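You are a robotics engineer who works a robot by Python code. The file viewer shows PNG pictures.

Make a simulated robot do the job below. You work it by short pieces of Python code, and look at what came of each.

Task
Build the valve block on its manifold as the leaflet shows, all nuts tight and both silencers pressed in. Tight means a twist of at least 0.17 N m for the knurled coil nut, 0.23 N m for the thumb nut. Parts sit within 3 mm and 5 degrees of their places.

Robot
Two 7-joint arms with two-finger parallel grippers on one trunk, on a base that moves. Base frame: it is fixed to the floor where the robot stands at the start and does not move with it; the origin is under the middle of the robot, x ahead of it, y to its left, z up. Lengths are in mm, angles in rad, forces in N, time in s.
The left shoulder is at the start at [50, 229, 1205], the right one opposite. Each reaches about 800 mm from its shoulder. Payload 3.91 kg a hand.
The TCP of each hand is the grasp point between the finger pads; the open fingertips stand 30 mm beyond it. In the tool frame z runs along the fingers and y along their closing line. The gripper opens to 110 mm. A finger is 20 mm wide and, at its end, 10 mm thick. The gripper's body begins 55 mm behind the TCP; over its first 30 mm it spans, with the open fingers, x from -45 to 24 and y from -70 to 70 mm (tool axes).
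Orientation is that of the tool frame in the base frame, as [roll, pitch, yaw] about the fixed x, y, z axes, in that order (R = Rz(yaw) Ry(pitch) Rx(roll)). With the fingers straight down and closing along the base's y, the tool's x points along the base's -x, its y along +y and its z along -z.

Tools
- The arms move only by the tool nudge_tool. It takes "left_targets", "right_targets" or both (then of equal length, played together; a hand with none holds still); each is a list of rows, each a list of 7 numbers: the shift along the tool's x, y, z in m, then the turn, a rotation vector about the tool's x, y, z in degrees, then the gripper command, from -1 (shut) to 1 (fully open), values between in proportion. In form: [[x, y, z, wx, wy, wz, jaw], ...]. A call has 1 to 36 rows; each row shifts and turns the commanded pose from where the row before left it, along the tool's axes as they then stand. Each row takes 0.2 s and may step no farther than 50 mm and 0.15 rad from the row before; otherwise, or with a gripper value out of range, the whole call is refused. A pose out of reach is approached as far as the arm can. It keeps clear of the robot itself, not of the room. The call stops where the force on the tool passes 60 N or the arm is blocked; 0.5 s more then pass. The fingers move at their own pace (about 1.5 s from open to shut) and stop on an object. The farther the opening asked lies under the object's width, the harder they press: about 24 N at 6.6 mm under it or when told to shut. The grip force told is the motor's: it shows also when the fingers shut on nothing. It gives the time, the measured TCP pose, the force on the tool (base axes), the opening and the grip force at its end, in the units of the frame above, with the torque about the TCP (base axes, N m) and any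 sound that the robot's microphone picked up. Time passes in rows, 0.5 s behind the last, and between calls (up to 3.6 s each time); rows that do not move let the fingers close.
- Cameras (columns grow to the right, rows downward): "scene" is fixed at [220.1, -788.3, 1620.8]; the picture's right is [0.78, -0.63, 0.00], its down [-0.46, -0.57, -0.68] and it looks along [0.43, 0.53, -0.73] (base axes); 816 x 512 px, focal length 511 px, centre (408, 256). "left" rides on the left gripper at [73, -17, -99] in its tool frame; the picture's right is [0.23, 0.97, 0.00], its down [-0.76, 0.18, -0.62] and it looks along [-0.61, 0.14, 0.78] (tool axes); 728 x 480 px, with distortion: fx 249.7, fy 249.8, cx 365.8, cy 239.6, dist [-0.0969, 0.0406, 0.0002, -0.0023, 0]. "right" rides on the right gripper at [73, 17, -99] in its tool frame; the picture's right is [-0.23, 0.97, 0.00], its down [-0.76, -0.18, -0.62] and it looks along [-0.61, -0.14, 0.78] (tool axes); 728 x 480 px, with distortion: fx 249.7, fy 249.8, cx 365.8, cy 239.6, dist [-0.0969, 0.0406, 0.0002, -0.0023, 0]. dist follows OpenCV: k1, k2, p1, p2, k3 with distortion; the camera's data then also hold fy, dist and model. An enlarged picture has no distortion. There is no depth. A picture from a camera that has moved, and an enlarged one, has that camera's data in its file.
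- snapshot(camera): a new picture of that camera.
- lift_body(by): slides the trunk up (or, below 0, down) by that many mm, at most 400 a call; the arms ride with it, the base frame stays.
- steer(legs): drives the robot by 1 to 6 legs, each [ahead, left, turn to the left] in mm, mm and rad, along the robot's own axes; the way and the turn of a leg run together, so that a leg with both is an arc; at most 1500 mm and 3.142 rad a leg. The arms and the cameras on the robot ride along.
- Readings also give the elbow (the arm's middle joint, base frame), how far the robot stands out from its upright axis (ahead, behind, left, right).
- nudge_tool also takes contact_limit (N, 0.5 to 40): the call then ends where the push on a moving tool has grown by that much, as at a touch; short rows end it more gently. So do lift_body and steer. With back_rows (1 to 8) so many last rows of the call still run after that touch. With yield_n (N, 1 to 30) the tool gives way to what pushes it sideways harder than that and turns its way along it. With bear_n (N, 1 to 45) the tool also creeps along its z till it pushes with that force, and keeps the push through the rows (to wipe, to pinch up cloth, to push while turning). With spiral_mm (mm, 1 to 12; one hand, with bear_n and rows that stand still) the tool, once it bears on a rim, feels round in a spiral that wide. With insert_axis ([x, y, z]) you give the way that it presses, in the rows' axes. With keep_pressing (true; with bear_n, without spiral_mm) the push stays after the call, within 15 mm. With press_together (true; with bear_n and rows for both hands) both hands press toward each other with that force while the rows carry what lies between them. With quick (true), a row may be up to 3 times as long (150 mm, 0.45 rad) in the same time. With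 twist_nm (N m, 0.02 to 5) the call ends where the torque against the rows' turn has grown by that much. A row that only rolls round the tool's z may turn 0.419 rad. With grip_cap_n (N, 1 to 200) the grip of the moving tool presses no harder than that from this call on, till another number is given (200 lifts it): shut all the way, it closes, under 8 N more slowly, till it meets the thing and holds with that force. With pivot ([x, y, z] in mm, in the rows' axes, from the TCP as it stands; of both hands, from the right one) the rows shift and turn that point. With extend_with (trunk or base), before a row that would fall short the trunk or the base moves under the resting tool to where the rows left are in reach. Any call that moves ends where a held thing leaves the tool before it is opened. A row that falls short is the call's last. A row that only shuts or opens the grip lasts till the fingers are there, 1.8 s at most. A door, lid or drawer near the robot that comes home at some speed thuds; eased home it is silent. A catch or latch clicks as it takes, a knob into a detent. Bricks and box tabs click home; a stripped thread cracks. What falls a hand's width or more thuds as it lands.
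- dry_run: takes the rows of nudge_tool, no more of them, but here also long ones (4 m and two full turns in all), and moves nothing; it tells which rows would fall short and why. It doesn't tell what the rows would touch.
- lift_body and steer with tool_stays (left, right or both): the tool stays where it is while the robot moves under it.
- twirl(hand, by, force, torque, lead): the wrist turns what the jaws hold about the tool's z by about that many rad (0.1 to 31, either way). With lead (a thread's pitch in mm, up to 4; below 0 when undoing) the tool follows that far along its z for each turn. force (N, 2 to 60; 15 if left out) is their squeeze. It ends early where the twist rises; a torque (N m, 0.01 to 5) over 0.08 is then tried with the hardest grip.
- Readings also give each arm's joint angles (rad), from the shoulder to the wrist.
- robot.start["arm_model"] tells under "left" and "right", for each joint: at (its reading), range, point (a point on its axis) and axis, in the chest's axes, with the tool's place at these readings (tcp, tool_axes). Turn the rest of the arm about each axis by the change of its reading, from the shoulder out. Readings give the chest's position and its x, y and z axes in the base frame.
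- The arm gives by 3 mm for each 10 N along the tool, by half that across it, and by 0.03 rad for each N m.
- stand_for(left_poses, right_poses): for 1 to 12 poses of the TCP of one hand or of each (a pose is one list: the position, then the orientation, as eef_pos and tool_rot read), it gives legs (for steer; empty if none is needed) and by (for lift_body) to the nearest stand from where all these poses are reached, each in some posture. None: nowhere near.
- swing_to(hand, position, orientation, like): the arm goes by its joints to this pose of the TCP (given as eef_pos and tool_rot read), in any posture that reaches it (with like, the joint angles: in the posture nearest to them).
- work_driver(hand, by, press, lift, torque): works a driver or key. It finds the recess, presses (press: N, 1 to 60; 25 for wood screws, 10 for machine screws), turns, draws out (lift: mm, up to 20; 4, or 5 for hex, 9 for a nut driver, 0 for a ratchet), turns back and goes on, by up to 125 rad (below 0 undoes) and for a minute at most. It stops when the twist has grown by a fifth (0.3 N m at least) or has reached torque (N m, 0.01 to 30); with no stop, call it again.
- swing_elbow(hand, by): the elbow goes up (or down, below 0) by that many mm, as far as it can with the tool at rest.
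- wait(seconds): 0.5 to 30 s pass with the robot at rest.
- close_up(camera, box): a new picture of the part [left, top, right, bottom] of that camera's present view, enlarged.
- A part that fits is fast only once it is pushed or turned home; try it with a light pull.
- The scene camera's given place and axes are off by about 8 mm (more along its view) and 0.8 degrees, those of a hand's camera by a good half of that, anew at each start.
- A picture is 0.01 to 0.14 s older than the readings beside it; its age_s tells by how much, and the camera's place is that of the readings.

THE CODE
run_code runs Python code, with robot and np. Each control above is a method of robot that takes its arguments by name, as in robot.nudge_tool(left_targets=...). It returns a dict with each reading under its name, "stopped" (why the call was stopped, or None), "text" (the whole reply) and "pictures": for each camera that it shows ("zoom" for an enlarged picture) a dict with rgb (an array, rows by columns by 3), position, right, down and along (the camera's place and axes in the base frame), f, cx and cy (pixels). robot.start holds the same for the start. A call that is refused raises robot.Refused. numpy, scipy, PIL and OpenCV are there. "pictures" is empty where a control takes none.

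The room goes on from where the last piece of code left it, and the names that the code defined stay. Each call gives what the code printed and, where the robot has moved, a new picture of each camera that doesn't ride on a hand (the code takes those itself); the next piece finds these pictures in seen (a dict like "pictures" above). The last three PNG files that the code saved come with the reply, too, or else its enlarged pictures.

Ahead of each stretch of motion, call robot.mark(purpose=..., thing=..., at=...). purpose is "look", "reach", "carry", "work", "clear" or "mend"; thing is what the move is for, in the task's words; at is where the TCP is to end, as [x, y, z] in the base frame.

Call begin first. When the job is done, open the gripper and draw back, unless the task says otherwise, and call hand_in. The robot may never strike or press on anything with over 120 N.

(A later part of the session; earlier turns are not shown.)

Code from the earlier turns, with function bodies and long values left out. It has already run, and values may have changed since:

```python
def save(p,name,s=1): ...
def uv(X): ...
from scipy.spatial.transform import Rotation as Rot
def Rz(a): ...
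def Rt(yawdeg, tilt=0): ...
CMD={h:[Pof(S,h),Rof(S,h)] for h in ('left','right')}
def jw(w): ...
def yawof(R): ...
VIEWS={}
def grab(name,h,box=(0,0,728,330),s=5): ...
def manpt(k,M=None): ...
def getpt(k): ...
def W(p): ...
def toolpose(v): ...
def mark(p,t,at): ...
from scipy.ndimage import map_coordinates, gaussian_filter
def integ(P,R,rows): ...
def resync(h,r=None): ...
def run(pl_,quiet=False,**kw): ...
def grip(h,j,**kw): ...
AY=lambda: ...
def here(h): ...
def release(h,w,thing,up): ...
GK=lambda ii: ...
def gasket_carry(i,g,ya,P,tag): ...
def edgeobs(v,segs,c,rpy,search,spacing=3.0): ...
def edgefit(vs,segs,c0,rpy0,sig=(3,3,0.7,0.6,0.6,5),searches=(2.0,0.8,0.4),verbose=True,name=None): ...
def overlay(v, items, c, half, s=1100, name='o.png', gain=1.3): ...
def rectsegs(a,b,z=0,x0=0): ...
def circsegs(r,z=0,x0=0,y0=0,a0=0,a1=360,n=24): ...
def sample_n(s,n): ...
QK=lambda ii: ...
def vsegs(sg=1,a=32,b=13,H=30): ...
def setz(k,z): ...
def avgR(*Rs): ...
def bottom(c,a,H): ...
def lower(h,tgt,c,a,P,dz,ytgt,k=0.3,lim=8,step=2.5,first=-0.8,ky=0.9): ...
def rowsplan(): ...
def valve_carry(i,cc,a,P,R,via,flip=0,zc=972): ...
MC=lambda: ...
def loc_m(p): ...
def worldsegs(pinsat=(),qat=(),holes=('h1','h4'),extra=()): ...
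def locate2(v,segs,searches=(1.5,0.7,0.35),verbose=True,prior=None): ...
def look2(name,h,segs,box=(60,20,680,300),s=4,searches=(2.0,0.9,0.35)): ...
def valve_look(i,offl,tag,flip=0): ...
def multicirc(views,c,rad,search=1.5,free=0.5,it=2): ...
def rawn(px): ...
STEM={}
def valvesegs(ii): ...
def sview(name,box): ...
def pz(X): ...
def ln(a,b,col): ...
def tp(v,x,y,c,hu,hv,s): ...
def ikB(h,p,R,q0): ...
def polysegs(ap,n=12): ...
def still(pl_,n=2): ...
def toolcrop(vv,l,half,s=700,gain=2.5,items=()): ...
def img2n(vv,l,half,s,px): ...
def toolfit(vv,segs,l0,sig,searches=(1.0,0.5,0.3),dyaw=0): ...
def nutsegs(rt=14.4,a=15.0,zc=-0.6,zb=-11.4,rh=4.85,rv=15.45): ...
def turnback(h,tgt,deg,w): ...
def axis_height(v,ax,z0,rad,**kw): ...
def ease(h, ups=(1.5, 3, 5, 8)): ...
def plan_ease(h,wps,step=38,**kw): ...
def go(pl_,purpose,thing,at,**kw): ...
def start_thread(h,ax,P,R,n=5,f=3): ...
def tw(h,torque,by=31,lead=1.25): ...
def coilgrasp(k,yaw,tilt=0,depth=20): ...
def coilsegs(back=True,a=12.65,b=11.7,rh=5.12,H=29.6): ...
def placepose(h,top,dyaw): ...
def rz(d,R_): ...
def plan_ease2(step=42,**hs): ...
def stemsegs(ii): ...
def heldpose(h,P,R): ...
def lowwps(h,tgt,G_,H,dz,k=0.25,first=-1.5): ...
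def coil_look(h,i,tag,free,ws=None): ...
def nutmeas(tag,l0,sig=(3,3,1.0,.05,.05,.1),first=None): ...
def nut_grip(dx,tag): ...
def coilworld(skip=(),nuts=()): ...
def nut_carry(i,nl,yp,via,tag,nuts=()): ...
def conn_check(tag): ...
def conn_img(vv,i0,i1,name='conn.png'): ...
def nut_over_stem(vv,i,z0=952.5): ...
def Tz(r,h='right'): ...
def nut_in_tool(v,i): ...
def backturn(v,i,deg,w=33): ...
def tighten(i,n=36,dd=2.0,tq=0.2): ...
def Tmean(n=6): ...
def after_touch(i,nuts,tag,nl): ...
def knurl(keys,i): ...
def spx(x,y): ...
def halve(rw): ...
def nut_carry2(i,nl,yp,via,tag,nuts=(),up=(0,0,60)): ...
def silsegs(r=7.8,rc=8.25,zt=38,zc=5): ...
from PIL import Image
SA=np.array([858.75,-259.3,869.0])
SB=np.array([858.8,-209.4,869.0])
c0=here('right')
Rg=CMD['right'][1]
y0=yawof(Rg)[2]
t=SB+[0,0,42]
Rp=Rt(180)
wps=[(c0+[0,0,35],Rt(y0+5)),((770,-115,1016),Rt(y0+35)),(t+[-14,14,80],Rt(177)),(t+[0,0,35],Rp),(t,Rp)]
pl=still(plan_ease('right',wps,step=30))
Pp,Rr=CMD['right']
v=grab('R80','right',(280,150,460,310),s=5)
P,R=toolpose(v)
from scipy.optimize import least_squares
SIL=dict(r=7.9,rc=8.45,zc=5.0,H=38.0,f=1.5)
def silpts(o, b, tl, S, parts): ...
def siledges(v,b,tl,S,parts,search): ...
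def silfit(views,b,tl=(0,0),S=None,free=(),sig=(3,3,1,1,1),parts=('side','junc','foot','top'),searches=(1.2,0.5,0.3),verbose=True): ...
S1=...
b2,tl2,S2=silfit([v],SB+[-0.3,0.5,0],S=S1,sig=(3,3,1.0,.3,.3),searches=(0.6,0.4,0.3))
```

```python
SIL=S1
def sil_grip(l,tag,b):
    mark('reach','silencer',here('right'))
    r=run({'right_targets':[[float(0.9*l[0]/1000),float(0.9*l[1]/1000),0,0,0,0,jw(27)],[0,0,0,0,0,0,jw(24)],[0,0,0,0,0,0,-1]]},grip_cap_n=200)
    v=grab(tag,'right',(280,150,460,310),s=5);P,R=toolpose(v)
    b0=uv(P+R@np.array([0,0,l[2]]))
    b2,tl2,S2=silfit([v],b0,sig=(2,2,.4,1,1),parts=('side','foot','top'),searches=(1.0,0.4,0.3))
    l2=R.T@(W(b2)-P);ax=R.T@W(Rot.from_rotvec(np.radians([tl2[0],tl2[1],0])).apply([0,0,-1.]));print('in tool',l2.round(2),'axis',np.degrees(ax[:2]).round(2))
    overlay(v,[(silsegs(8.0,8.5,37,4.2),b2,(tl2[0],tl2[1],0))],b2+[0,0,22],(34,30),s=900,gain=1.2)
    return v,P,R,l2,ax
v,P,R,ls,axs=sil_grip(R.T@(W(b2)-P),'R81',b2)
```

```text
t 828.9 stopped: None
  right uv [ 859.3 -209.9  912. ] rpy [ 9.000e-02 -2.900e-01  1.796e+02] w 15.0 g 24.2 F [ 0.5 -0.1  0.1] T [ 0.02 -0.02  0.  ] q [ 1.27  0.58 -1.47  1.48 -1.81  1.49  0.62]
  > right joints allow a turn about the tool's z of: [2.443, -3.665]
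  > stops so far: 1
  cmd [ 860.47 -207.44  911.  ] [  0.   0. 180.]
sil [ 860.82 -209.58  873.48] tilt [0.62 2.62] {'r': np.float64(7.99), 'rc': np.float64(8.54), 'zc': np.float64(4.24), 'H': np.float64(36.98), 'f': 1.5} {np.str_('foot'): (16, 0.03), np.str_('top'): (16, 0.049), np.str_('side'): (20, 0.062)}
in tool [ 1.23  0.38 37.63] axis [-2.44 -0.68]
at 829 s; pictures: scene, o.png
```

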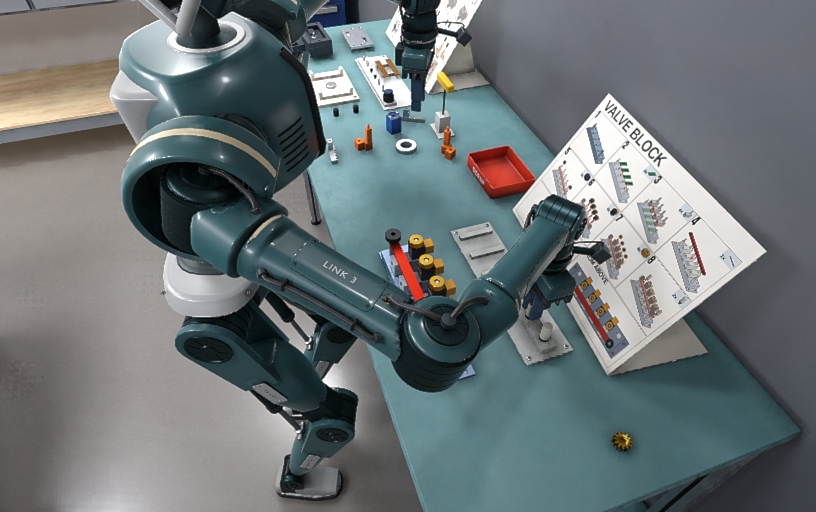

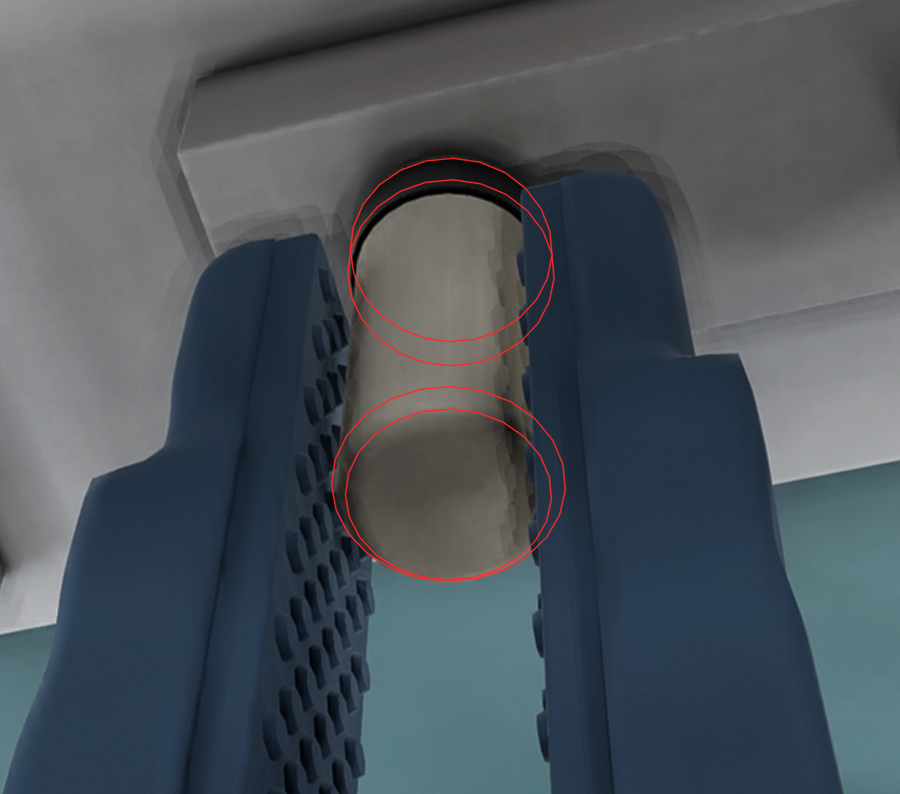

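```python
def sil_in_hand(v,lz,l0=(0,0),show_=True,sz=0.15):
    P,R=toolpose(v);b0=uv(P+R@np.array([l0[0],l0[1],lz]))
    b2,tl2,S2=silfit([v],b0,sig=(2,2,sz,1.5,1.5),parts=('foot','top'),searches=(0.9,0.4,0.3),verbose=False)
    l2=R.T@(W(b2)-P);ax=R.T@W(Rot.from_rotvec(np.radians([tl2[0],tl2[1],0])).apply([0,0,-1.]));print('in tool',l2.round(2),'axis',np.degrees(ax[:2]).round(2),'world',b2.round(2),tl2.round(2))
    if show_: overlay(v,[(silsegs(8.0,8.5,37,4.2),b2,(tl2[0],tl2[1],0))],b2+[0,0,22],(34,30),s=900,gain=1.2)
    return l2,ax,b2,tl2
for lz in (40.5,41.5,42.5):
    sil_in_hand(v,lz,sz=0.03,show_=False)
sil_in_hand(VIEWS['R80'],41.5,(1.85,-2.18),sz=0.03,show_=False)
ls,axs,_,_=sil_in_hand(v,41.5,sz=0.03)
```

```text
in tool [1.00e-02 7.00e-02 4.05e+01] axis [-0.55  0.04] world [ 859.59 -209.26  870.61] [-0.12  0.73]
in tool [-4.10e-01 -4.00e-02  4.15e+01] axis [0.19 0.17] world [ 859.17 -209.15  869.61] [-0.25 -0.  ]
in tool [-0.83 -0.16 42.5 ] axis [0.93 0.32] world [ 858.75 -209.03  868.61] [-0.41 -0.74]
in tool [ 1.85 -2.18 41.5 ] axis [ 0.15 -0.19] world [ 858.7  -208.74  869.8 ] [0.18 0.1 ]
in tool [-4.10e-01 -4.00e-02  4.15e+01] axis [0.19 0.17] world [ 859.17 -209.15  869.61] [-0.25 -0.  ]
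at 829 s; pictures: o.png
```

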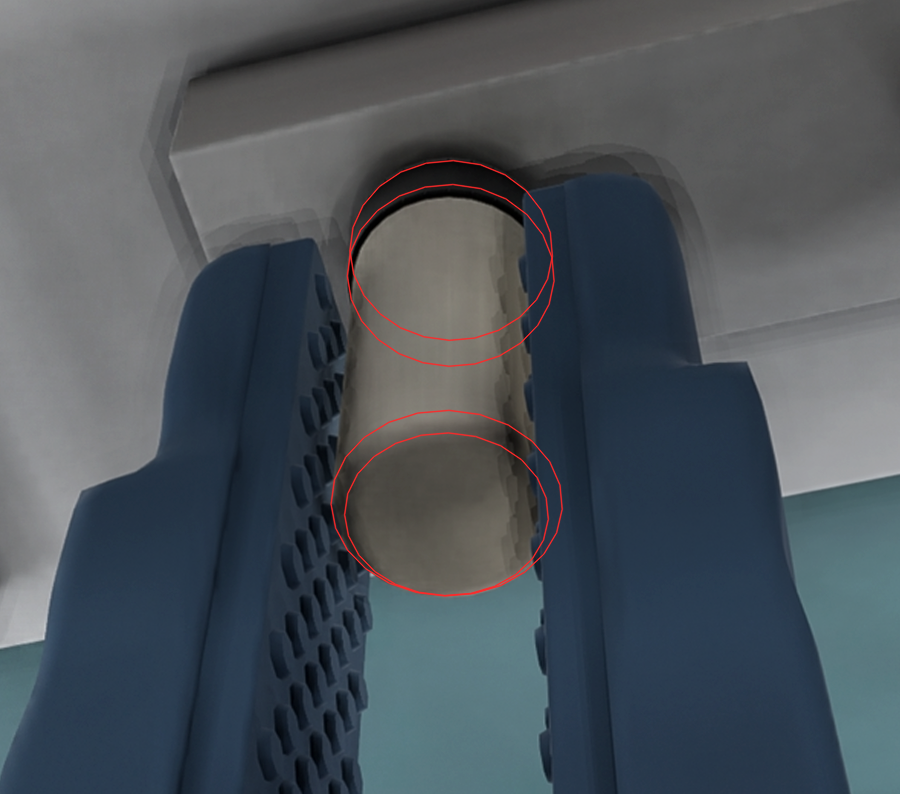

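```python
print(getpt('h1'),getpt('h4'),manpt('h1'),manpt('h4'))
H1=np.array(getpt('h1'));H4=np.array(getpt('h4'))
Rg=CMD['right'][1];c0=here('right')
def tcp_for(hole,ls,Rg,gap): return np.array([hole[0],hole[1],879.5+gap])-uv(Rg@ls)
t=tcp_for(H1,ls,Rg,18);print(t)
wps=[(c0+[-0.6,-0.9,30],Rg),(c0+[-8,12,68],Rg),((790,-90,1005),Rg),(t+[14,-2,50],Rg),(t+[0,0,22],Rg),(t,Rg)]
pl=still(plan_ease('right',wps,step=32))
Pp,Rr=CMD['right']
for k in range(len(pl['right_targets'])):
    q=integ(Pp,Rr,pl['right_targets'][:k+1]);print(uv(q[0]).round(0),end=' | ')
print(robot.dry_run(**pl)['text'])
```

```text
[7.09759047e+02 2.23718257e-02 8.79513796e+02] [ 710.60845251 -239.97612507  879.51379551] [7.09759047e+02 2.23718257e-02 8.79513796e+02] [ 710.60845251 -239.97612507  879.51379551]
[ 7.10171610e+02 -2.18489846e-02  9.39001060e+02]
[ 860. -207.  912.] | [ 860. -207.  916.] | [ 860. -207.  920.] | [ 860. -207.  928.] | [ 860. -208.  934.] | [ 859. -208.  949.] | [ 855. -199.  974.] | [ 841. -176.  990.] | [ 826. -149.  998.] | [ 810. -122. 1003.] | [ 794.  -96. 1005.] | [ 777.  -69. 1004.] | [ 760.  -42. 1002.] | [742. -16. 997.] | [719.  -1. 984.] | [710.  -0. 960.] | [710.  -0. 944.] | [710.  -0. 939.] | [710.  -0. 939.] | [710.  -0. 939.] | every row is in reach
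at 829 s; pictures: scene
```

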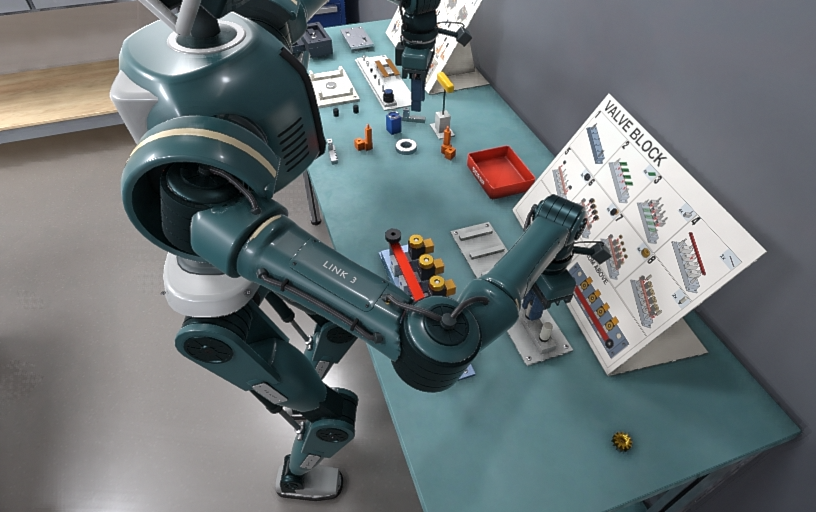

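```python
t=tcp_for(H1,ls,Rg,20)
wps=[(c0+[-0.6,-0.9,30],Rg),(c0+[-8,12,68],Rg),((790,-90,1005),Rg),(t+[14,-2,50],Rg),(t+[0,0,22],Rg),(t,Rg)]
pl=still(plan_ease('right',wps,step=30))
r=go(pl,'carry','silencer',t-[0,0,20])
ws=coilworld((1,2,3,4),(1,2,3,4))
v,P,R=look2('R82','right',ws,box=(140,10,700,320))
vb=grab('R82b','right',(280,150,460,310),s=5);vb.d=v.d.copy()
l2,ax2,b2,tl2=sil_in_hand(vb,41.5,(-0.4,0),sz=0.03,show_=False)
overlay(v,[(silsegs(8.0,8.5,37,4.2),b2,(tl2[0],tl2[1],0)),(ws,MC(),(0,0,AY()))],b2+[0,-10,0],(75,55),s=1000,gain=1.3)
```

```text
21 every row is in reach
t 833.2 stopped: None
  right uv [ 7.083e+02 -3.000e-01  9.426e+02] rpy [ 9.000e-02 -2.900e-01  1.796e+02] w 15.0 g 24.3 F [ 0.3  1.  -0.1] T [-0.02 -0.02 -0.01] q [ 1.27  0.29 -1.57  2.04 -1.86  1.63  1.46]
  > right joints allow a turn about the tool's z of: [1.571, -4.538]
  > stops so far: 1
  cmd [ 7.1017e+02 -2.0000e-02  9.4100e+02] [  0.   0. 180.]
loc2 R82 n 199 inl 142 med 0.053 d [-0.69 -0.49 -1.92] [-2.2  0.3  0.5] tool [7.0840e+02 1.0000e-02 9.4024e+02] [  0.22  -0.26 179.7 ] -cmd [-1.77  0.04 -0.76]
in tool [-0.38 -0.11 41.5 ] axis [ 0.57 -0.25] world [ 7.0783e+02 -4.0000e-02  8.9875e+02] [ 0.03 -0.31]
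at 833 s; pictures: scene, o.png
```

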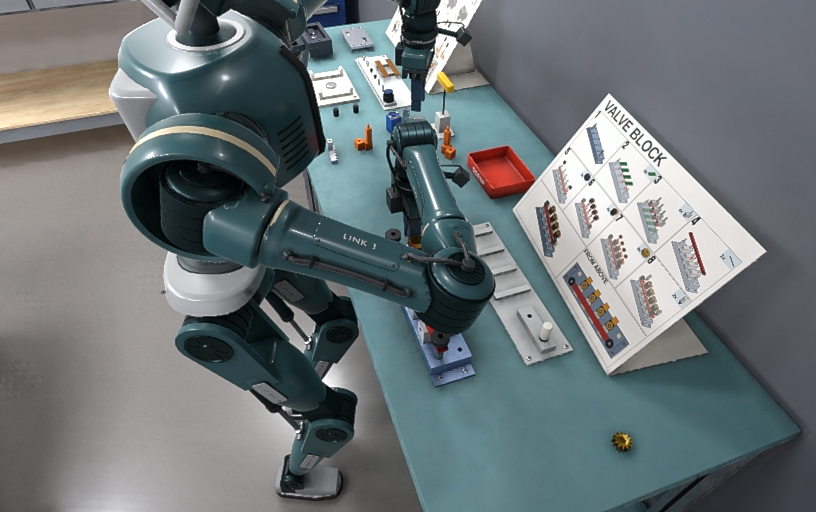

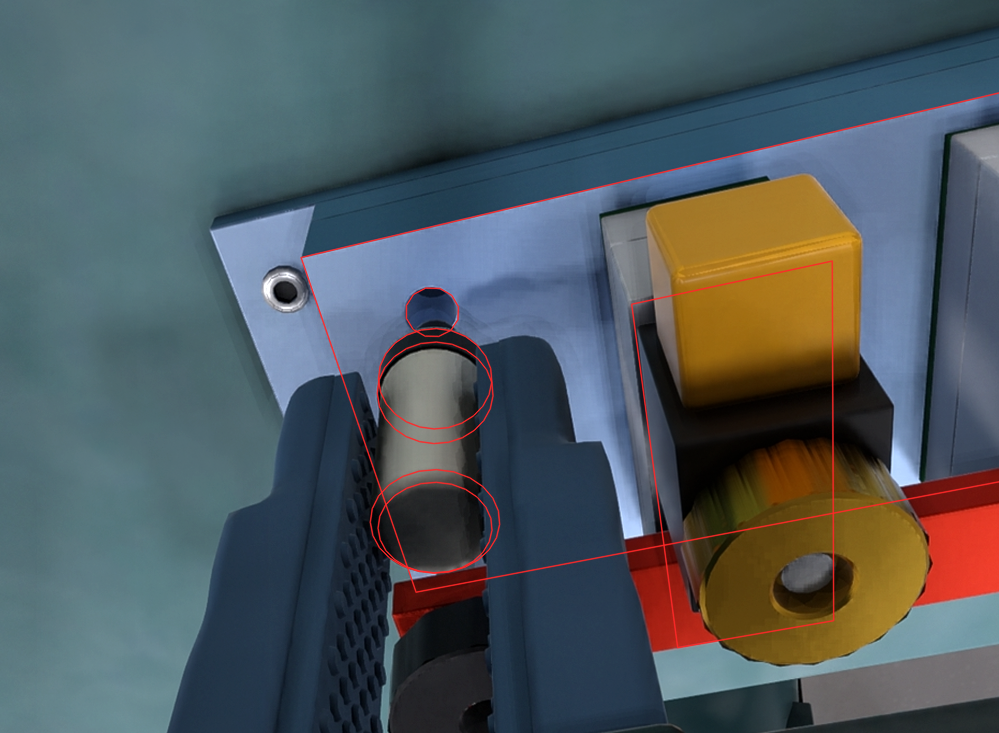

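```python
im0=overlay(vb,[],b2+[0,0,-8],(14,14),s=450,name=None,gain=1.6)
tip=b2+[0.05,0,-12]
mark('carry','silencer',[H1[0],H1[1],921])
r=lower('right',np.r_[H1[:2],0],tip*[1,1,0],[0,0,0],P,-21,0,k=0.25,lim=5,step=2.5,first=-1.0)
v,P,R=look2('R83','right',ws,box=(140,10,700,320))
vb=grab('R83b','right',(280,150,460,310),s=5);vb.d=v.d.copy()
l2,ax2,b2,tl2=sil_in_hand(vb,41.5,(-0.4,0),sz=0.03,show_=False)
im1=overlay(vb,[],b2+[0,0,-8],(14,14),s=450,name=None,gain=1.6)
save(np.hstack([im0[:448,:448],im1[:448,:448]]),'o.png')
```

```text
shift [1.44 0.07]
t 836.4 stopped: stopped in row 12 (right hand): the force on the tool changed by as much as was asked; the commanded pose now lies on the row's line, as far along as the tool got
  right uv [7.116e+02 9.000e-01 9.227e+02] rpy [ 9.000e-02 -2.900e-01  1.796e+02] w 15.0 g 24.0 F [-0.6  0.8 -1.8] T [0.01 0.   0.02] q [ 1.24  0.29 -1.6   2.01 -1.91  1.6   1.45]
  > right joints allow a turn about the tool's z of: [1.745, -4.538]
  > heard: snap
  > stops so far: 1
  > stopped in row 12 (right hand): the force on the tool changed by as much as was asked; the commanded pose now lies on the row's line, as far along as the tool got
  cmd [7.1156e+02 1.0000e-02 9.2257e+02] [ 1.1000e-01 -3.2000e-01  1.7966e+02]
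loc2 R83 n 185 inl 136 med 0.052 d [-1.18  0.53 -1.21] [ 1.9  0.6 -1.2] tool [ 7.1020e+02 -7.0000e-02  9.2134e+02] [ 3.0000e-02 -4.3000e-01  1.7964e+02] -cmd [-1.36 -0.08 -1.23]
in tool [-0.4 -0.2 41.5] axis [ 0.06 -0.09] world [7.0949e+02 1.1000e-01 8.7984e+02] [0.07 0.37]
at 836 s; pictures: scene, o.png
```

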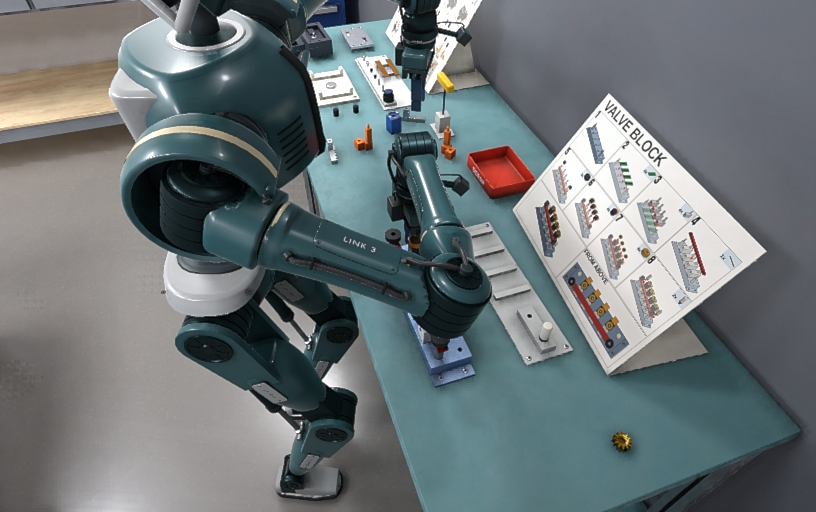

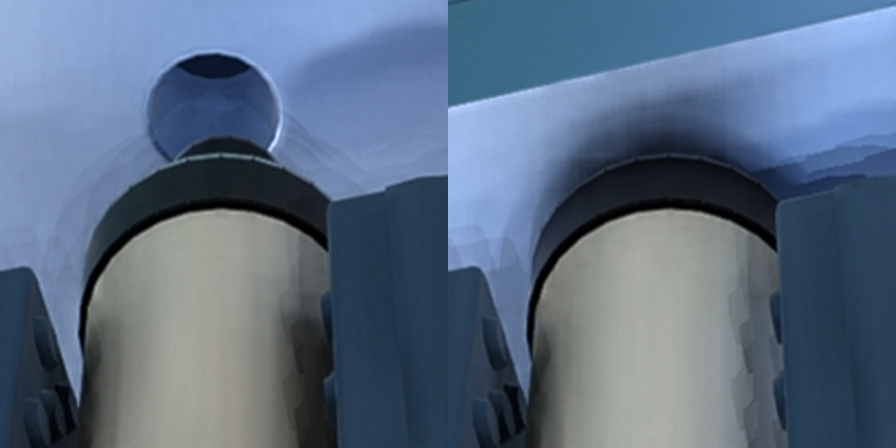

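```python
def press_pull(tag):
    mark('work','silencer',here('right'))
    r=run({'right_targets':[[0,0,0.0016,0,0,0,-1]]*2+[[0,0,0,0,0,0,-1]]*2});print(r['right_mean force'] if 'right_mean force' in r else '')
    f=r['right_ft_force'][2]
    up=(f+4.0)*0.3/1000
    r=run({'right_targets':[[0,0,-up/3,0,0,0,-1]]*3+[[0,0,0,0,0,0,-1]]*3});print(r.get('right_mean force'))
    v,P,R=look2(tag,'right',ws,box=(140,10,700,320))
    vb=grab(tag+'b','right',(280,150,460,310),s=5);vb.d=v.d.copy()
    out=sil_in_hand(vb,41.5,(-0.4,0),sz=0.03,show_=False)
    overlay(vb,[],out[2]+[0,0,0],(24,20),s=700,gain=1.6)
    return r
r=press_pull('R84')
```

```text
t 837.2 stopped: None
  right uv [7.116e+02 7.000e-01 9.227e+02] rpy [-9.0000e-02 -4.0000e-01  1.7972e+02] w 15.0 g 24.0 F [-2.   1.7  6.9] T [ 0.03  0.1  -0.04] q [ 1.24  0.29 -1.6   2.01 -1.91  1.6   1.44]
  > right joints allow a turn about the tool's z of: [1.745, -4.538]
  > stops so far: 1
  cmd [711.54   0.   919.37] [ 1.1000e-01 -3.2000e-01  1.7966e+02]
[-1.47, 2.41, 6.09]
t 838.5 stopped: None
  right uv [7.117e+02 7.000e-01 9.227e+02] rpy [-9.000e-02 -4.000e-01  1.796e+02] w 15.0 g 24.0 F [-1.9  3.8 -4.2] T [ 0.09 -0.   -0.02] q [ 1.24  0.29 -1.6   2.01 -1.91  1.6   1.44]
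  > right joints allow a turn about the tool's z of: [1.745, -4.538]
  > stops so far: 1
  cmd [7.1156e+02 1.0000e-02 9.2264e+02] [ 1.1000e-01 -3.2000e-01  1.7966e+02]
[-0.06, 2.98, -2.99]
loc2 R84 n 184 inl 149 med 0.052 d [-1.49  0.62 -1.75] [-0.1  0.4 -0.5] tool [ 7.0991e+02 -4.5000e-01  9.2069e+02] [-1.0000e-02 -4.2000e-01  1.7973e+02] -cmd [-1.65 -0.46 -1.94]
in tool [-0.41 -0.27 41.5 ] axis [ 0.06 -0.17] world [ 7.092e+02 -1.700e-01  8.792e+02] [0.18 0.37]
at 839 s; pictures: scene, o.png
```

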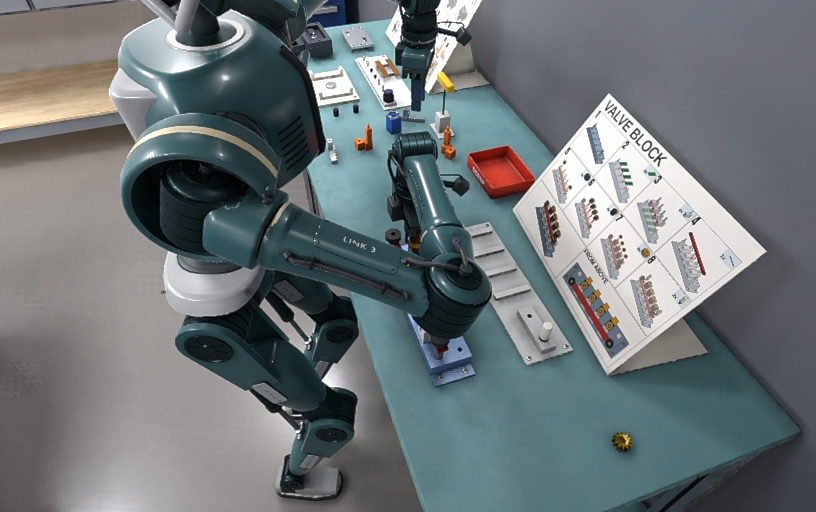

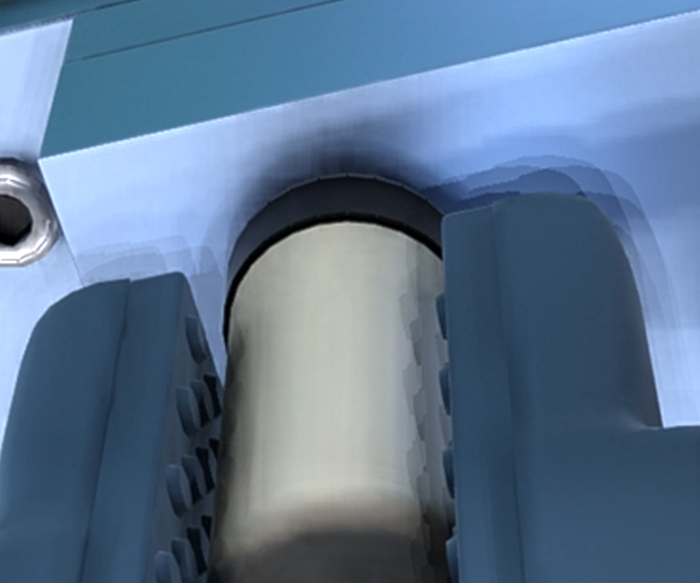

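```python
release('right',22,'silencer',60)
c0=here('right');Rg=CMD['right'][1];Rp=Rt(180)
t=SA+[0.8,0.5,42]
wps=[(c0+[0,0,45],Rg),(c0+[22,-4,78],Rp),((790,-115,1008),Rp),(t+[-12,20,80],Rp),(t+[0,0,35],Rp),(t,Rp)]
pl=still(plan_ease('right',wps,step=32,jaw=jw(33),at=0.35))
print(len(pl['right_targets']))
Pp,Rr=CMD['right']
for k in range(len(pl['right_targets'])):
    q=integ(Pp,Rr,pl['right_targets'][:k+1]);print(uv(q[0]).round(0),round(pl['right_targets'][k][6],2),end=' | ')
print(robot.dry_run(**pl)['text'])
save(v.top(np.r_[H1[:2],880],20,15,5),'o.png')
```

```text
23
[712.   0. 924.] -0.6 | [712.   0. 927.] -0.6 | [712.   0. 932.] -0.6 | [712.   0. 940.] -0.6 | [712.   0. 945.] -0.6 | [712.   0. 960.] -0.6 | [717.  -1. 984.] -0.6 | [ 739.   -7. 1002.] -0.6 | [ 756.  -32. 1005.] -0.6 | [ 767.  -59. 1007.] -0.4 | [ 778.  -87. 1008.] -0.4 | [ 790. -115. 1008.] -0.4 | [ 803. -142. 1007.] -0.4 | [ 815. -170. 1005.] -0.4 | [ 827. -197. 1002.] -0.4 | [ 840. -224.  996.] -0.4 | [ 852. -247.  983.] -0.4 | [ 859. -258.  956.] -0.4 | [ 860. -259.  931.] -0.4 | [ 860. -259.  916.] -0.4 | [ 860. -259.  911.] -0.4 | [ 860. -259.  911.] -0.4 | [ 860. -259.  911.] -0.4 | every row is in reach
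at 840 s; pictures: scene, o.png
```

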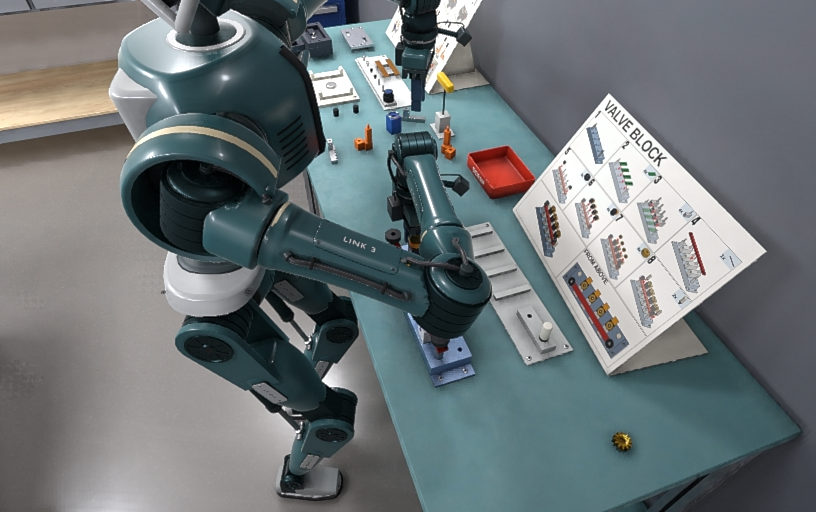

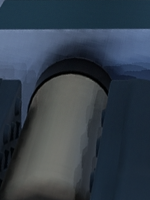

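```python
r=go(pl,'reach','silencer',t)
v=grab('R85','right',(280,150,460,310),s=5);P,R=toolpose(v);print(uv(P),yawof(R))
b2,tl2,S2=silfit([v],SA+[0,0,0.8],sig=(3,3,1.0,.3,.3),parts=('side','foot','top'),searches=(1.5,0.6,0.3))
l=R.T@(W(b2)-P);print('in tool',l)
overlay(v,[(silsegs(8.0,8.5,37,4.2),b2,(tl2[0],tl2[1],0))],b2+[0,0,22],(34,30),s=800,gain=1.2)
```

```text
23 every row is in reach
t 844.4 stopped: None
  right uv [ 858.4 -259.4  912.4] rpy [ 3.0e-02  1.7e-01 -1.8e+02] w 32.8 g 0.1 F [ 0.7 -0.2  0.4] T [ 0.02  0.01 -0.03] q [ 1.26  0.65 -1.44  1.43 -1.81  1.48  0.49]
  > right joints allow a turn about the tool's z of: [2.793, -3.491]
  > stops so far: 1
  cmd [ 859.55 -258.8   911.  ] [  0.   0. 180.]
[ 858.51740655 -257.89779916  909.88741209] [ 1.50171791e-02  1.62962572e-01 -1.79982712e+02]
sil [ 857.73 -257.93  868.65] tilt [ 0.05 -0.06] {'r': np.float64(7.99), 'rc': np.float64(8.54), 'zc': np.float64(4.24), 'H': np.float64(36.98), 'f': 1.5} {np.str_('foot'): (16, 0.03), np.str_('top'): (16, 0.032), np.str_('side'): (20, 0.016)}
in tool [-9.08768513e-01  2.24181092e-02  4.12358572e+01]
at 844 s; pictures: scene, o.png
```

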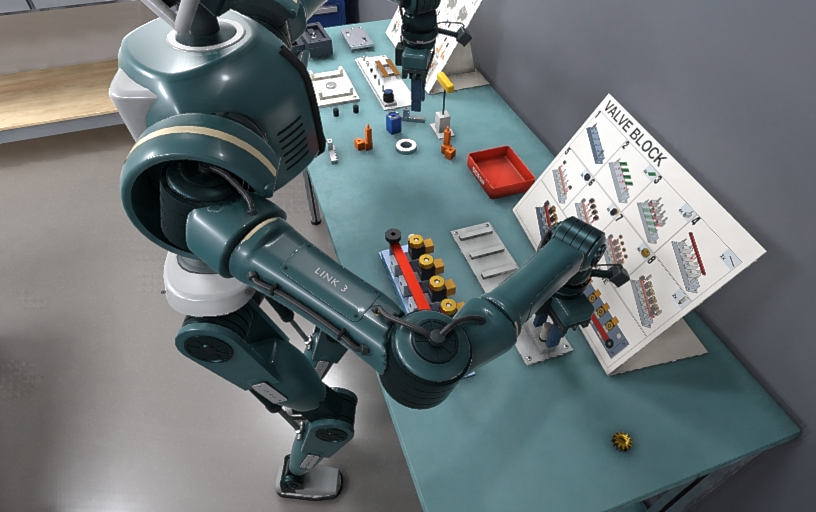

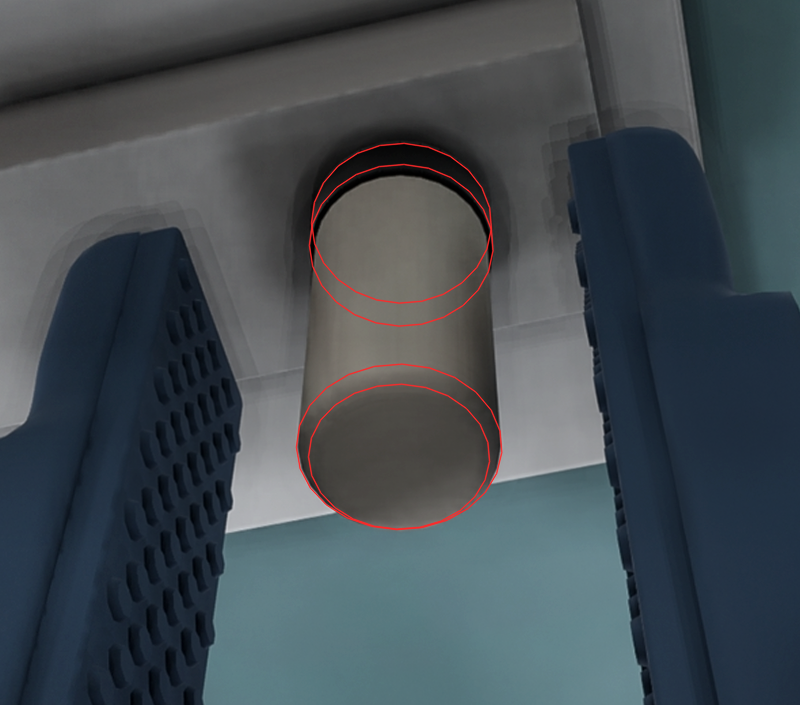

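```python
mark('reach','silencer',here('right'))
r=grip('right',-1,grip_cap_n=200)
v=grab('R86','right',(280,150,460,310),s=5)
ls,axs,_,_=sil_in_hand(v,41.25,(-0.9,0),sz=0.03,show_=False)
assert 14<r['right_width']<16.5 and abs(ls[0]+0.9)<1 and np.abs(np.degrees(axs[:2])).max()<1.5
Rg=CMD['right'][1];c0=here('right')
t=tcp_for(H4,ls,Rg,19)+[0.6,0,0];print(t)
wps=[(c0+[-0.3,0,28],Rg),(c0+[-18,1,50],Rg),((780,-249,970),Rg),(t+[16,-2,22],Rg),(t+[1,0,9],Rg),(t,Rg)]
pl=still(plan_ease('right',wps,step=26))
Pp,Rr=CMD['right']
for k in range(len(pl['right_targets'])):
    q=integ(Pp,Rr,pl['right_targets'][:k+1]);print(uv(q[0]).round(0),end=' | ')
r=go(pl,'carry','silencer',t-[0,0,19])
v,P,R=look2('R87','right',ws,box=(30,10,600,320))
vb=grab('R87b','right',(280,150,460,310),s=5);vb.d=v.d.copy()
l2,ax2,b2,tl2=sil_in_hand(vb,41.25,ls[:2],sz=0.03,show_=False)
overlay(v,[(silsegs(8.0,8.5,37,4.2),b2,(tl2[0],tl2[1],0)),(ws,MC(),(0,0,AY()))],b2+[0,10,0],(75,55),s=1000,gain=1.3)
```

```text
t 845.2 stopped: None
  right uv [ 858.4 -259.4  912.5] rpy [ 3.0e-02  1.7e-01 -1.8e+02] w 15.1 g 23.8 F [-0.1 -0.3  0.1] T [ 0.04 -0.01 -0.02] q [ 1.26  0.65 -1.44  1.43 -1.81  1.48  0.49]
  > right joints allow a turn about the tool's z of: [2.793, -3.491]
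  > stops so far: 1
  cmd [ 859.55 -258.8   911.  ] [  0.   0. 180.]
in tool [-0.96 -0.45 41.25] axis [-0.21 -0.33] world [ 857.76 -257.34  868.62] [0.31 0.04]
[ 712.16492679 -240.4279231   939.74958502]
[ 860. -259.  913.] | [ 860. -259.  916.] | [ 860. -259.  921.] | [ 860. -259.  929.] | [ 860. -259.  932.] | [ 858. -259.  944.] | [ 846. -258.  959.] | [ 824. -256.  966.] | [ 801. -252.  969.] | [ 779. -249.  970.] | [ 756. -246.  968.] | [ 733. -243.  963.] | [ 716. -241.  954.] | [ 712. -240.  944.] | [ 712. -240.  940.] | [ 712. -240.  940.] | [ 712. -240.  940.] | 17 every row is in reach
t 848.7 stopped: None
  right uv [ 710.6 -240.4  940.5] rpy [ 1.5e-01  1.7e-01 -1.8e+02] w 15.1 g 24.1 F [-0.3 -0.1 -0.4] T [ 0.02 -0.02 -0.01] q [ 1.21  1.03 -1.44  2.11 -1.82  1.51  0.79]
  > right joints allow a turn about the tool's z of: [2.269, -3.84]
  > stops so far: 1
  cmd [ 712.16 -240.43  939.75] [  0.   0. 180.]
loc2 R87 n 229 inl 178 med 0.039 d [1.24 0.03 0.02] [ 2.   0.3 -1.1] tool [ 711.44 -241.02  939.72] [ 8.0000e-02  1.4000e-01 -1.7999e+02] -cmd [-0.72 -0.59 -0.03]
in tool [-0.97 -0.35 41.25] axis [-0.21 -0.21] world [ 710.57 -240.73  898.47] [0.13 0.07]
at 849 s; pictures: scene, o.png
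```

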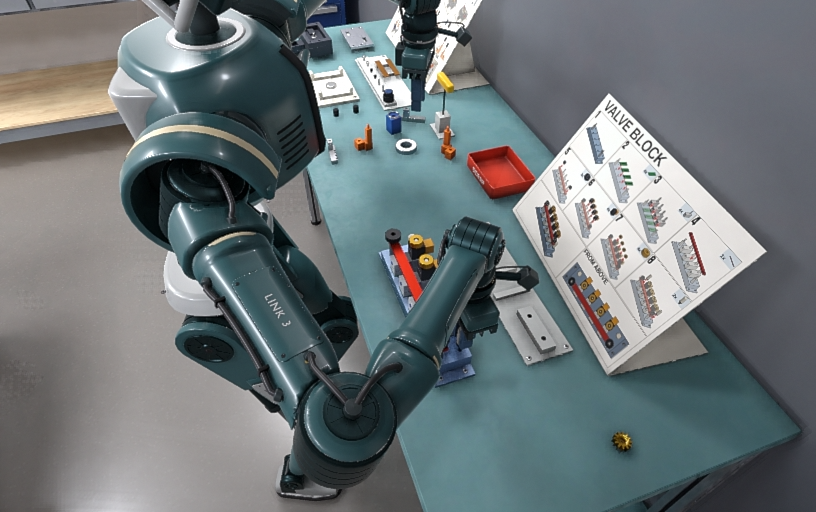

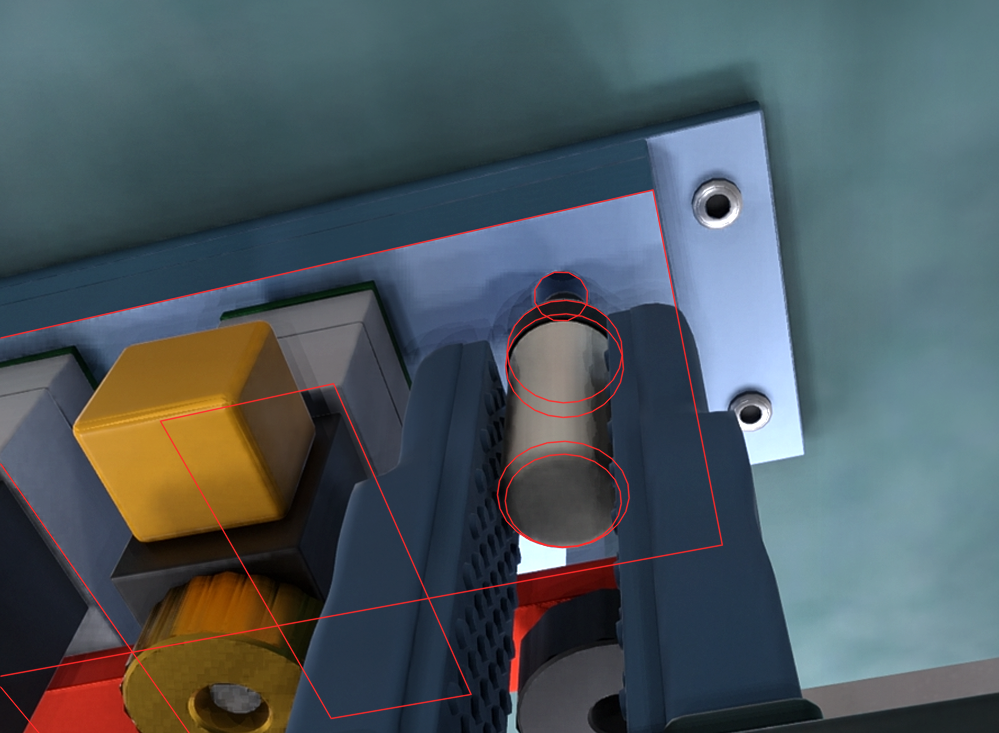

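```python
mark('carry','silencer',[H4[0],H4[1],921])
r=lower('right',np.r_[H4[:2],0],b2*[1,1,0],[0,0,0],P,-22,0,k=0.25,lim=6,step=2.5,first=-1.0)
v,P,R=look2('R88','right',ws,box=(30,10,600,320))
vb=grab('R88b','right',(280,150,460,310),s=5);vb.d=v.d.copy()
l2,ax2,b2,tl2=sil_in_hand(vb,41.25,ls[:2],sz=0.03,show_=False)
im1=overlay(vb,[],b2+[0,0,-4],(20,16),s=600,gain=1.6)
```

```text
shift [-0.14  0.61]
t 851.6 stopped: stopped in row 12 (right hand): the force on the tool changed by as much as was asked; the commanded pose now lies on the row's line, as far along as the tool got
  right uv [ 711.5 -239.   921.6] rpy [ 1.5e-01  1.7e-01 -1.8e+02] w 15.1 g 23.8 F [-0.6 -0.8 -0.5] T [-0.04 -0.01  0.04] q [ 1.18  1.02 -1.46  2.09 -1.86  1.48  0.79]
  > right joints allow a turn about the tool's z of: [2.269, -3.84]
  > heard: snap
  > stops so far: 1
  > stopped in row 12 (right hand): the force on the tool changed by as much as was asked; the commanded pose now lies on the row's line, as far along as the tool got
  cmd [ 711.14 -239.32  922.25] [1.1e-01 1.6e-01 1.8e+02]
loc2 R88 n 211 inl 148 med 0.043 d [ 0.91 -0.26 -0.85] [ 2.3 -0.5 -0.4] tool [ 711.68 -239.65  922.11] [-6.0000e-02  1.3000e-01  1.7997e+02] -cmd [ 0.54 -0.33 -0.14]
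in tool [-0.9  -0.26 41.25] axis [-0.13  0.01] world [ 710.87 -239.34  880.86] [ 0.05 -0.  ]
at 852 s; pictures: scene, o.png
```

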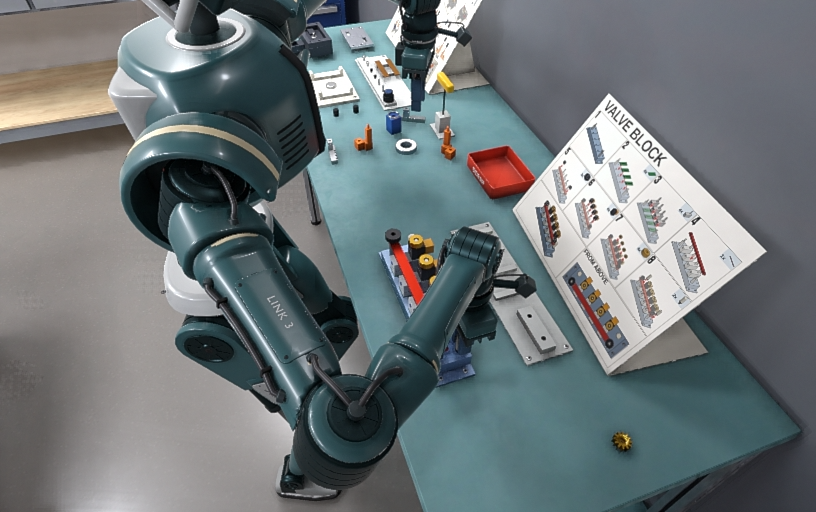

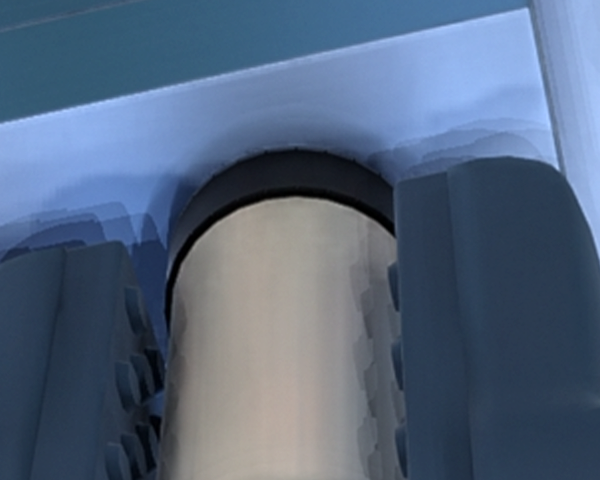

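```python
mark('work','silencer',here('right'))
r=run({'right_targets':[[0,0,0.0018,0,0,0,-1]]*2+[[0,0,0,0,0,0,-1]]*2});print(r.get('right_mean force'))
f=r['right_mean force'][2];up=(f+5.0)*0.33/1000
assert f>3
r=run({'right_targets':[[0,0,-up/3,0,0,0,-1]]*3+[[0,0,0,0,0,0,-1]]*3});print(r.get('right_mean force'))
v,P,R=look2('R89','right',ws,box=(30,10,600,320))
vb=grab('R89b','right',(280,150,460,310),s=5);vb.d=v.d.copy()
l2,ax2,b2,tl2=sil_in_hand(vb,41.25,ls[:2],sz=0.03,show_=False)
im1=overlay(vb,[],b2+[0,0,-4],(20,16),s=600,gain=1.6)
```

```text
t 852.4 stopped: None
  right uv [ 711.6 -238.9  921.6] rpy [ 1.5e-01  1.1e-01 -1.8e+02] w 15.1 g 24.3 F [-4.8  0.3 11.3] T [-0.02  0.07  0.04] q [ 1.18  1.02 -1.46  2.09 -1.86  1.48  0.79]
  > right joints allow a turn about the tool's z of: [2.269, -3.84]
  > stops so far: 1
  cmd [ 711.15 -239.32  918.65] [1.1e-01 1.6e-01 1.8e+02]
[-2.78, 1.15, 9.14]
t 853.7 stopped: None
  right uv [ 711.5 -239.   921.6] rpy [ 3.0e-02  1.7e-01 -1.8e+02] w 15.1 g 24.4 F [-0.9  0.5 -3.1] T [-0.01 -0.01  0.04] q [ 1.18  1.02 -1.46  2.09 -1.86  1.48  0.79]
  > right joints allow a turn about the tool's z of: [2.269, -3.84]
  > stops so far: 1
  cmd [ 711.14 -239.32  923.31] [1.1e-01 1.6e-01 1.8e+02]
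[-0.17, 0.0, -2.75]
loc2 R89 n 208 inl 144 med 0.057 d [ 0.85 -0.23 -0.95] [ 1.9  0.  -0.2] tool [ 711.69 -239.71  922.04] [-7.0e-02  1.0e-01 -1.8e+02] -cmd [ 0.55 -0.39 -1.27]
in tool [-0.94 -0.34 41.25] axis [-0.17 -0.12] world [ 710.82 -239.32  880.79] [0.18 0.07]
at 854 s; pictures: scene, o.png
```

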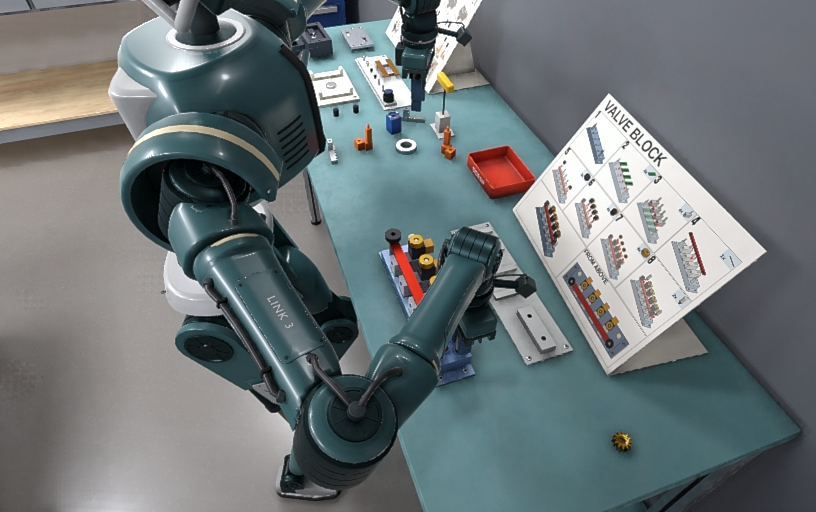

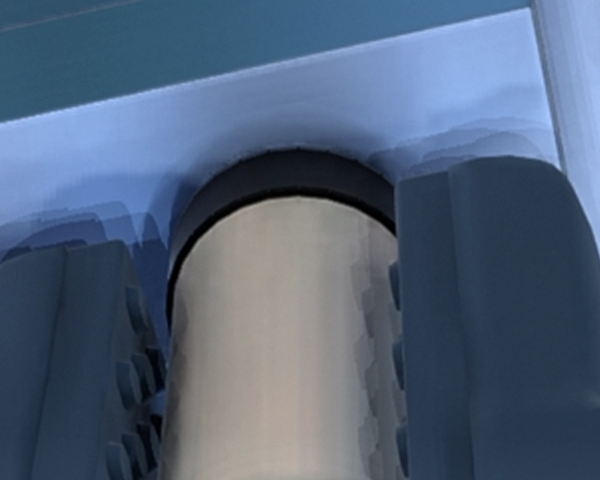

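```python
release('right',22,'silencer',60)
c0=here('right');Rg=CMD['right'][1]
t=np.array([790,-370,1030.])
wps=[(c0+[0,0,45],Rg),(c0+[12,-18,78],Rt(176)),(t,Rt(135))]
pl=still(plan_ease('right',wps,step=34,jaw=jw(70),at=0.5))
Pp,Rr=CMD['right']
for k in range(len(pl['right_targets'])):
    q=integ(Pp,Rr,pl['right_targets'][:k+1]);print(uv(q[0]).round(0),round(pl['right_targets'][k][6],2),end=' | ')
r=go(pl,'clear','silencer',t)
z1=robot.close_up(camera='scene',box=[330,215,560,400])['pictures']['zoom']
Image.fromarray(z1['rgb']).save('a.png')
s=robot.snapshot(camera='right');save(s['pictures']['right'],'r.png')
s=robot.snapshot(camera='left');save(s['pictures']['left'],'l.png')
```

```text
[ 711. -239.  925.] -0.6 | [ 711. -239.  928.] -0.6 | [ 711. -239.  933.] -0.6 | [ 711. -239.  941.] -0.6 | [ 711. -239.  946.] -0.6 | [ 711. -239.  963.] -0.6 | [ 716. -246.  988.] -0.6 | [ 729. -267. 1007.] -0.6 | [ 742. -287. 1015.] -0.6 | [ 752. -305. 1021.] -0.6 | [ 762. -321. 1025.] 0.27 | [ 771. -336. 1028.] 0.27 | [ 779. -350. 1029.] 0.27 | [ 785. -361. 1030.] 0.27 | [ 789. -368. 1030.] 0.27 | [ 790. -370. 1030.] 0.27 | [ 790. -370. 1030.] 0.27 | [ 790. -370. 1030.] 0.27 | 18 every row is in reach
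t 858.2 stopped: None
  right uv [ 790.2 -370.6 1028.2] rpy [-9.000e-02  6.000e-02  1.352e+02] w 70.1 g 0.0 F [-0.1 -0.   0. ] T [-0.01  0.03  0.  ] q [ 1.37  1.01 -1.28  1.62 -1.67  1.7   1.09]
  > right joints allow a turn about the tool's z of: [1.92, -4.014]
  > stops so far: 1
  cmd [ 790. -370. 1030.] [  0.   0. 135.]
at 858 s; pictures: scene, a.png, r.png, l.png
```

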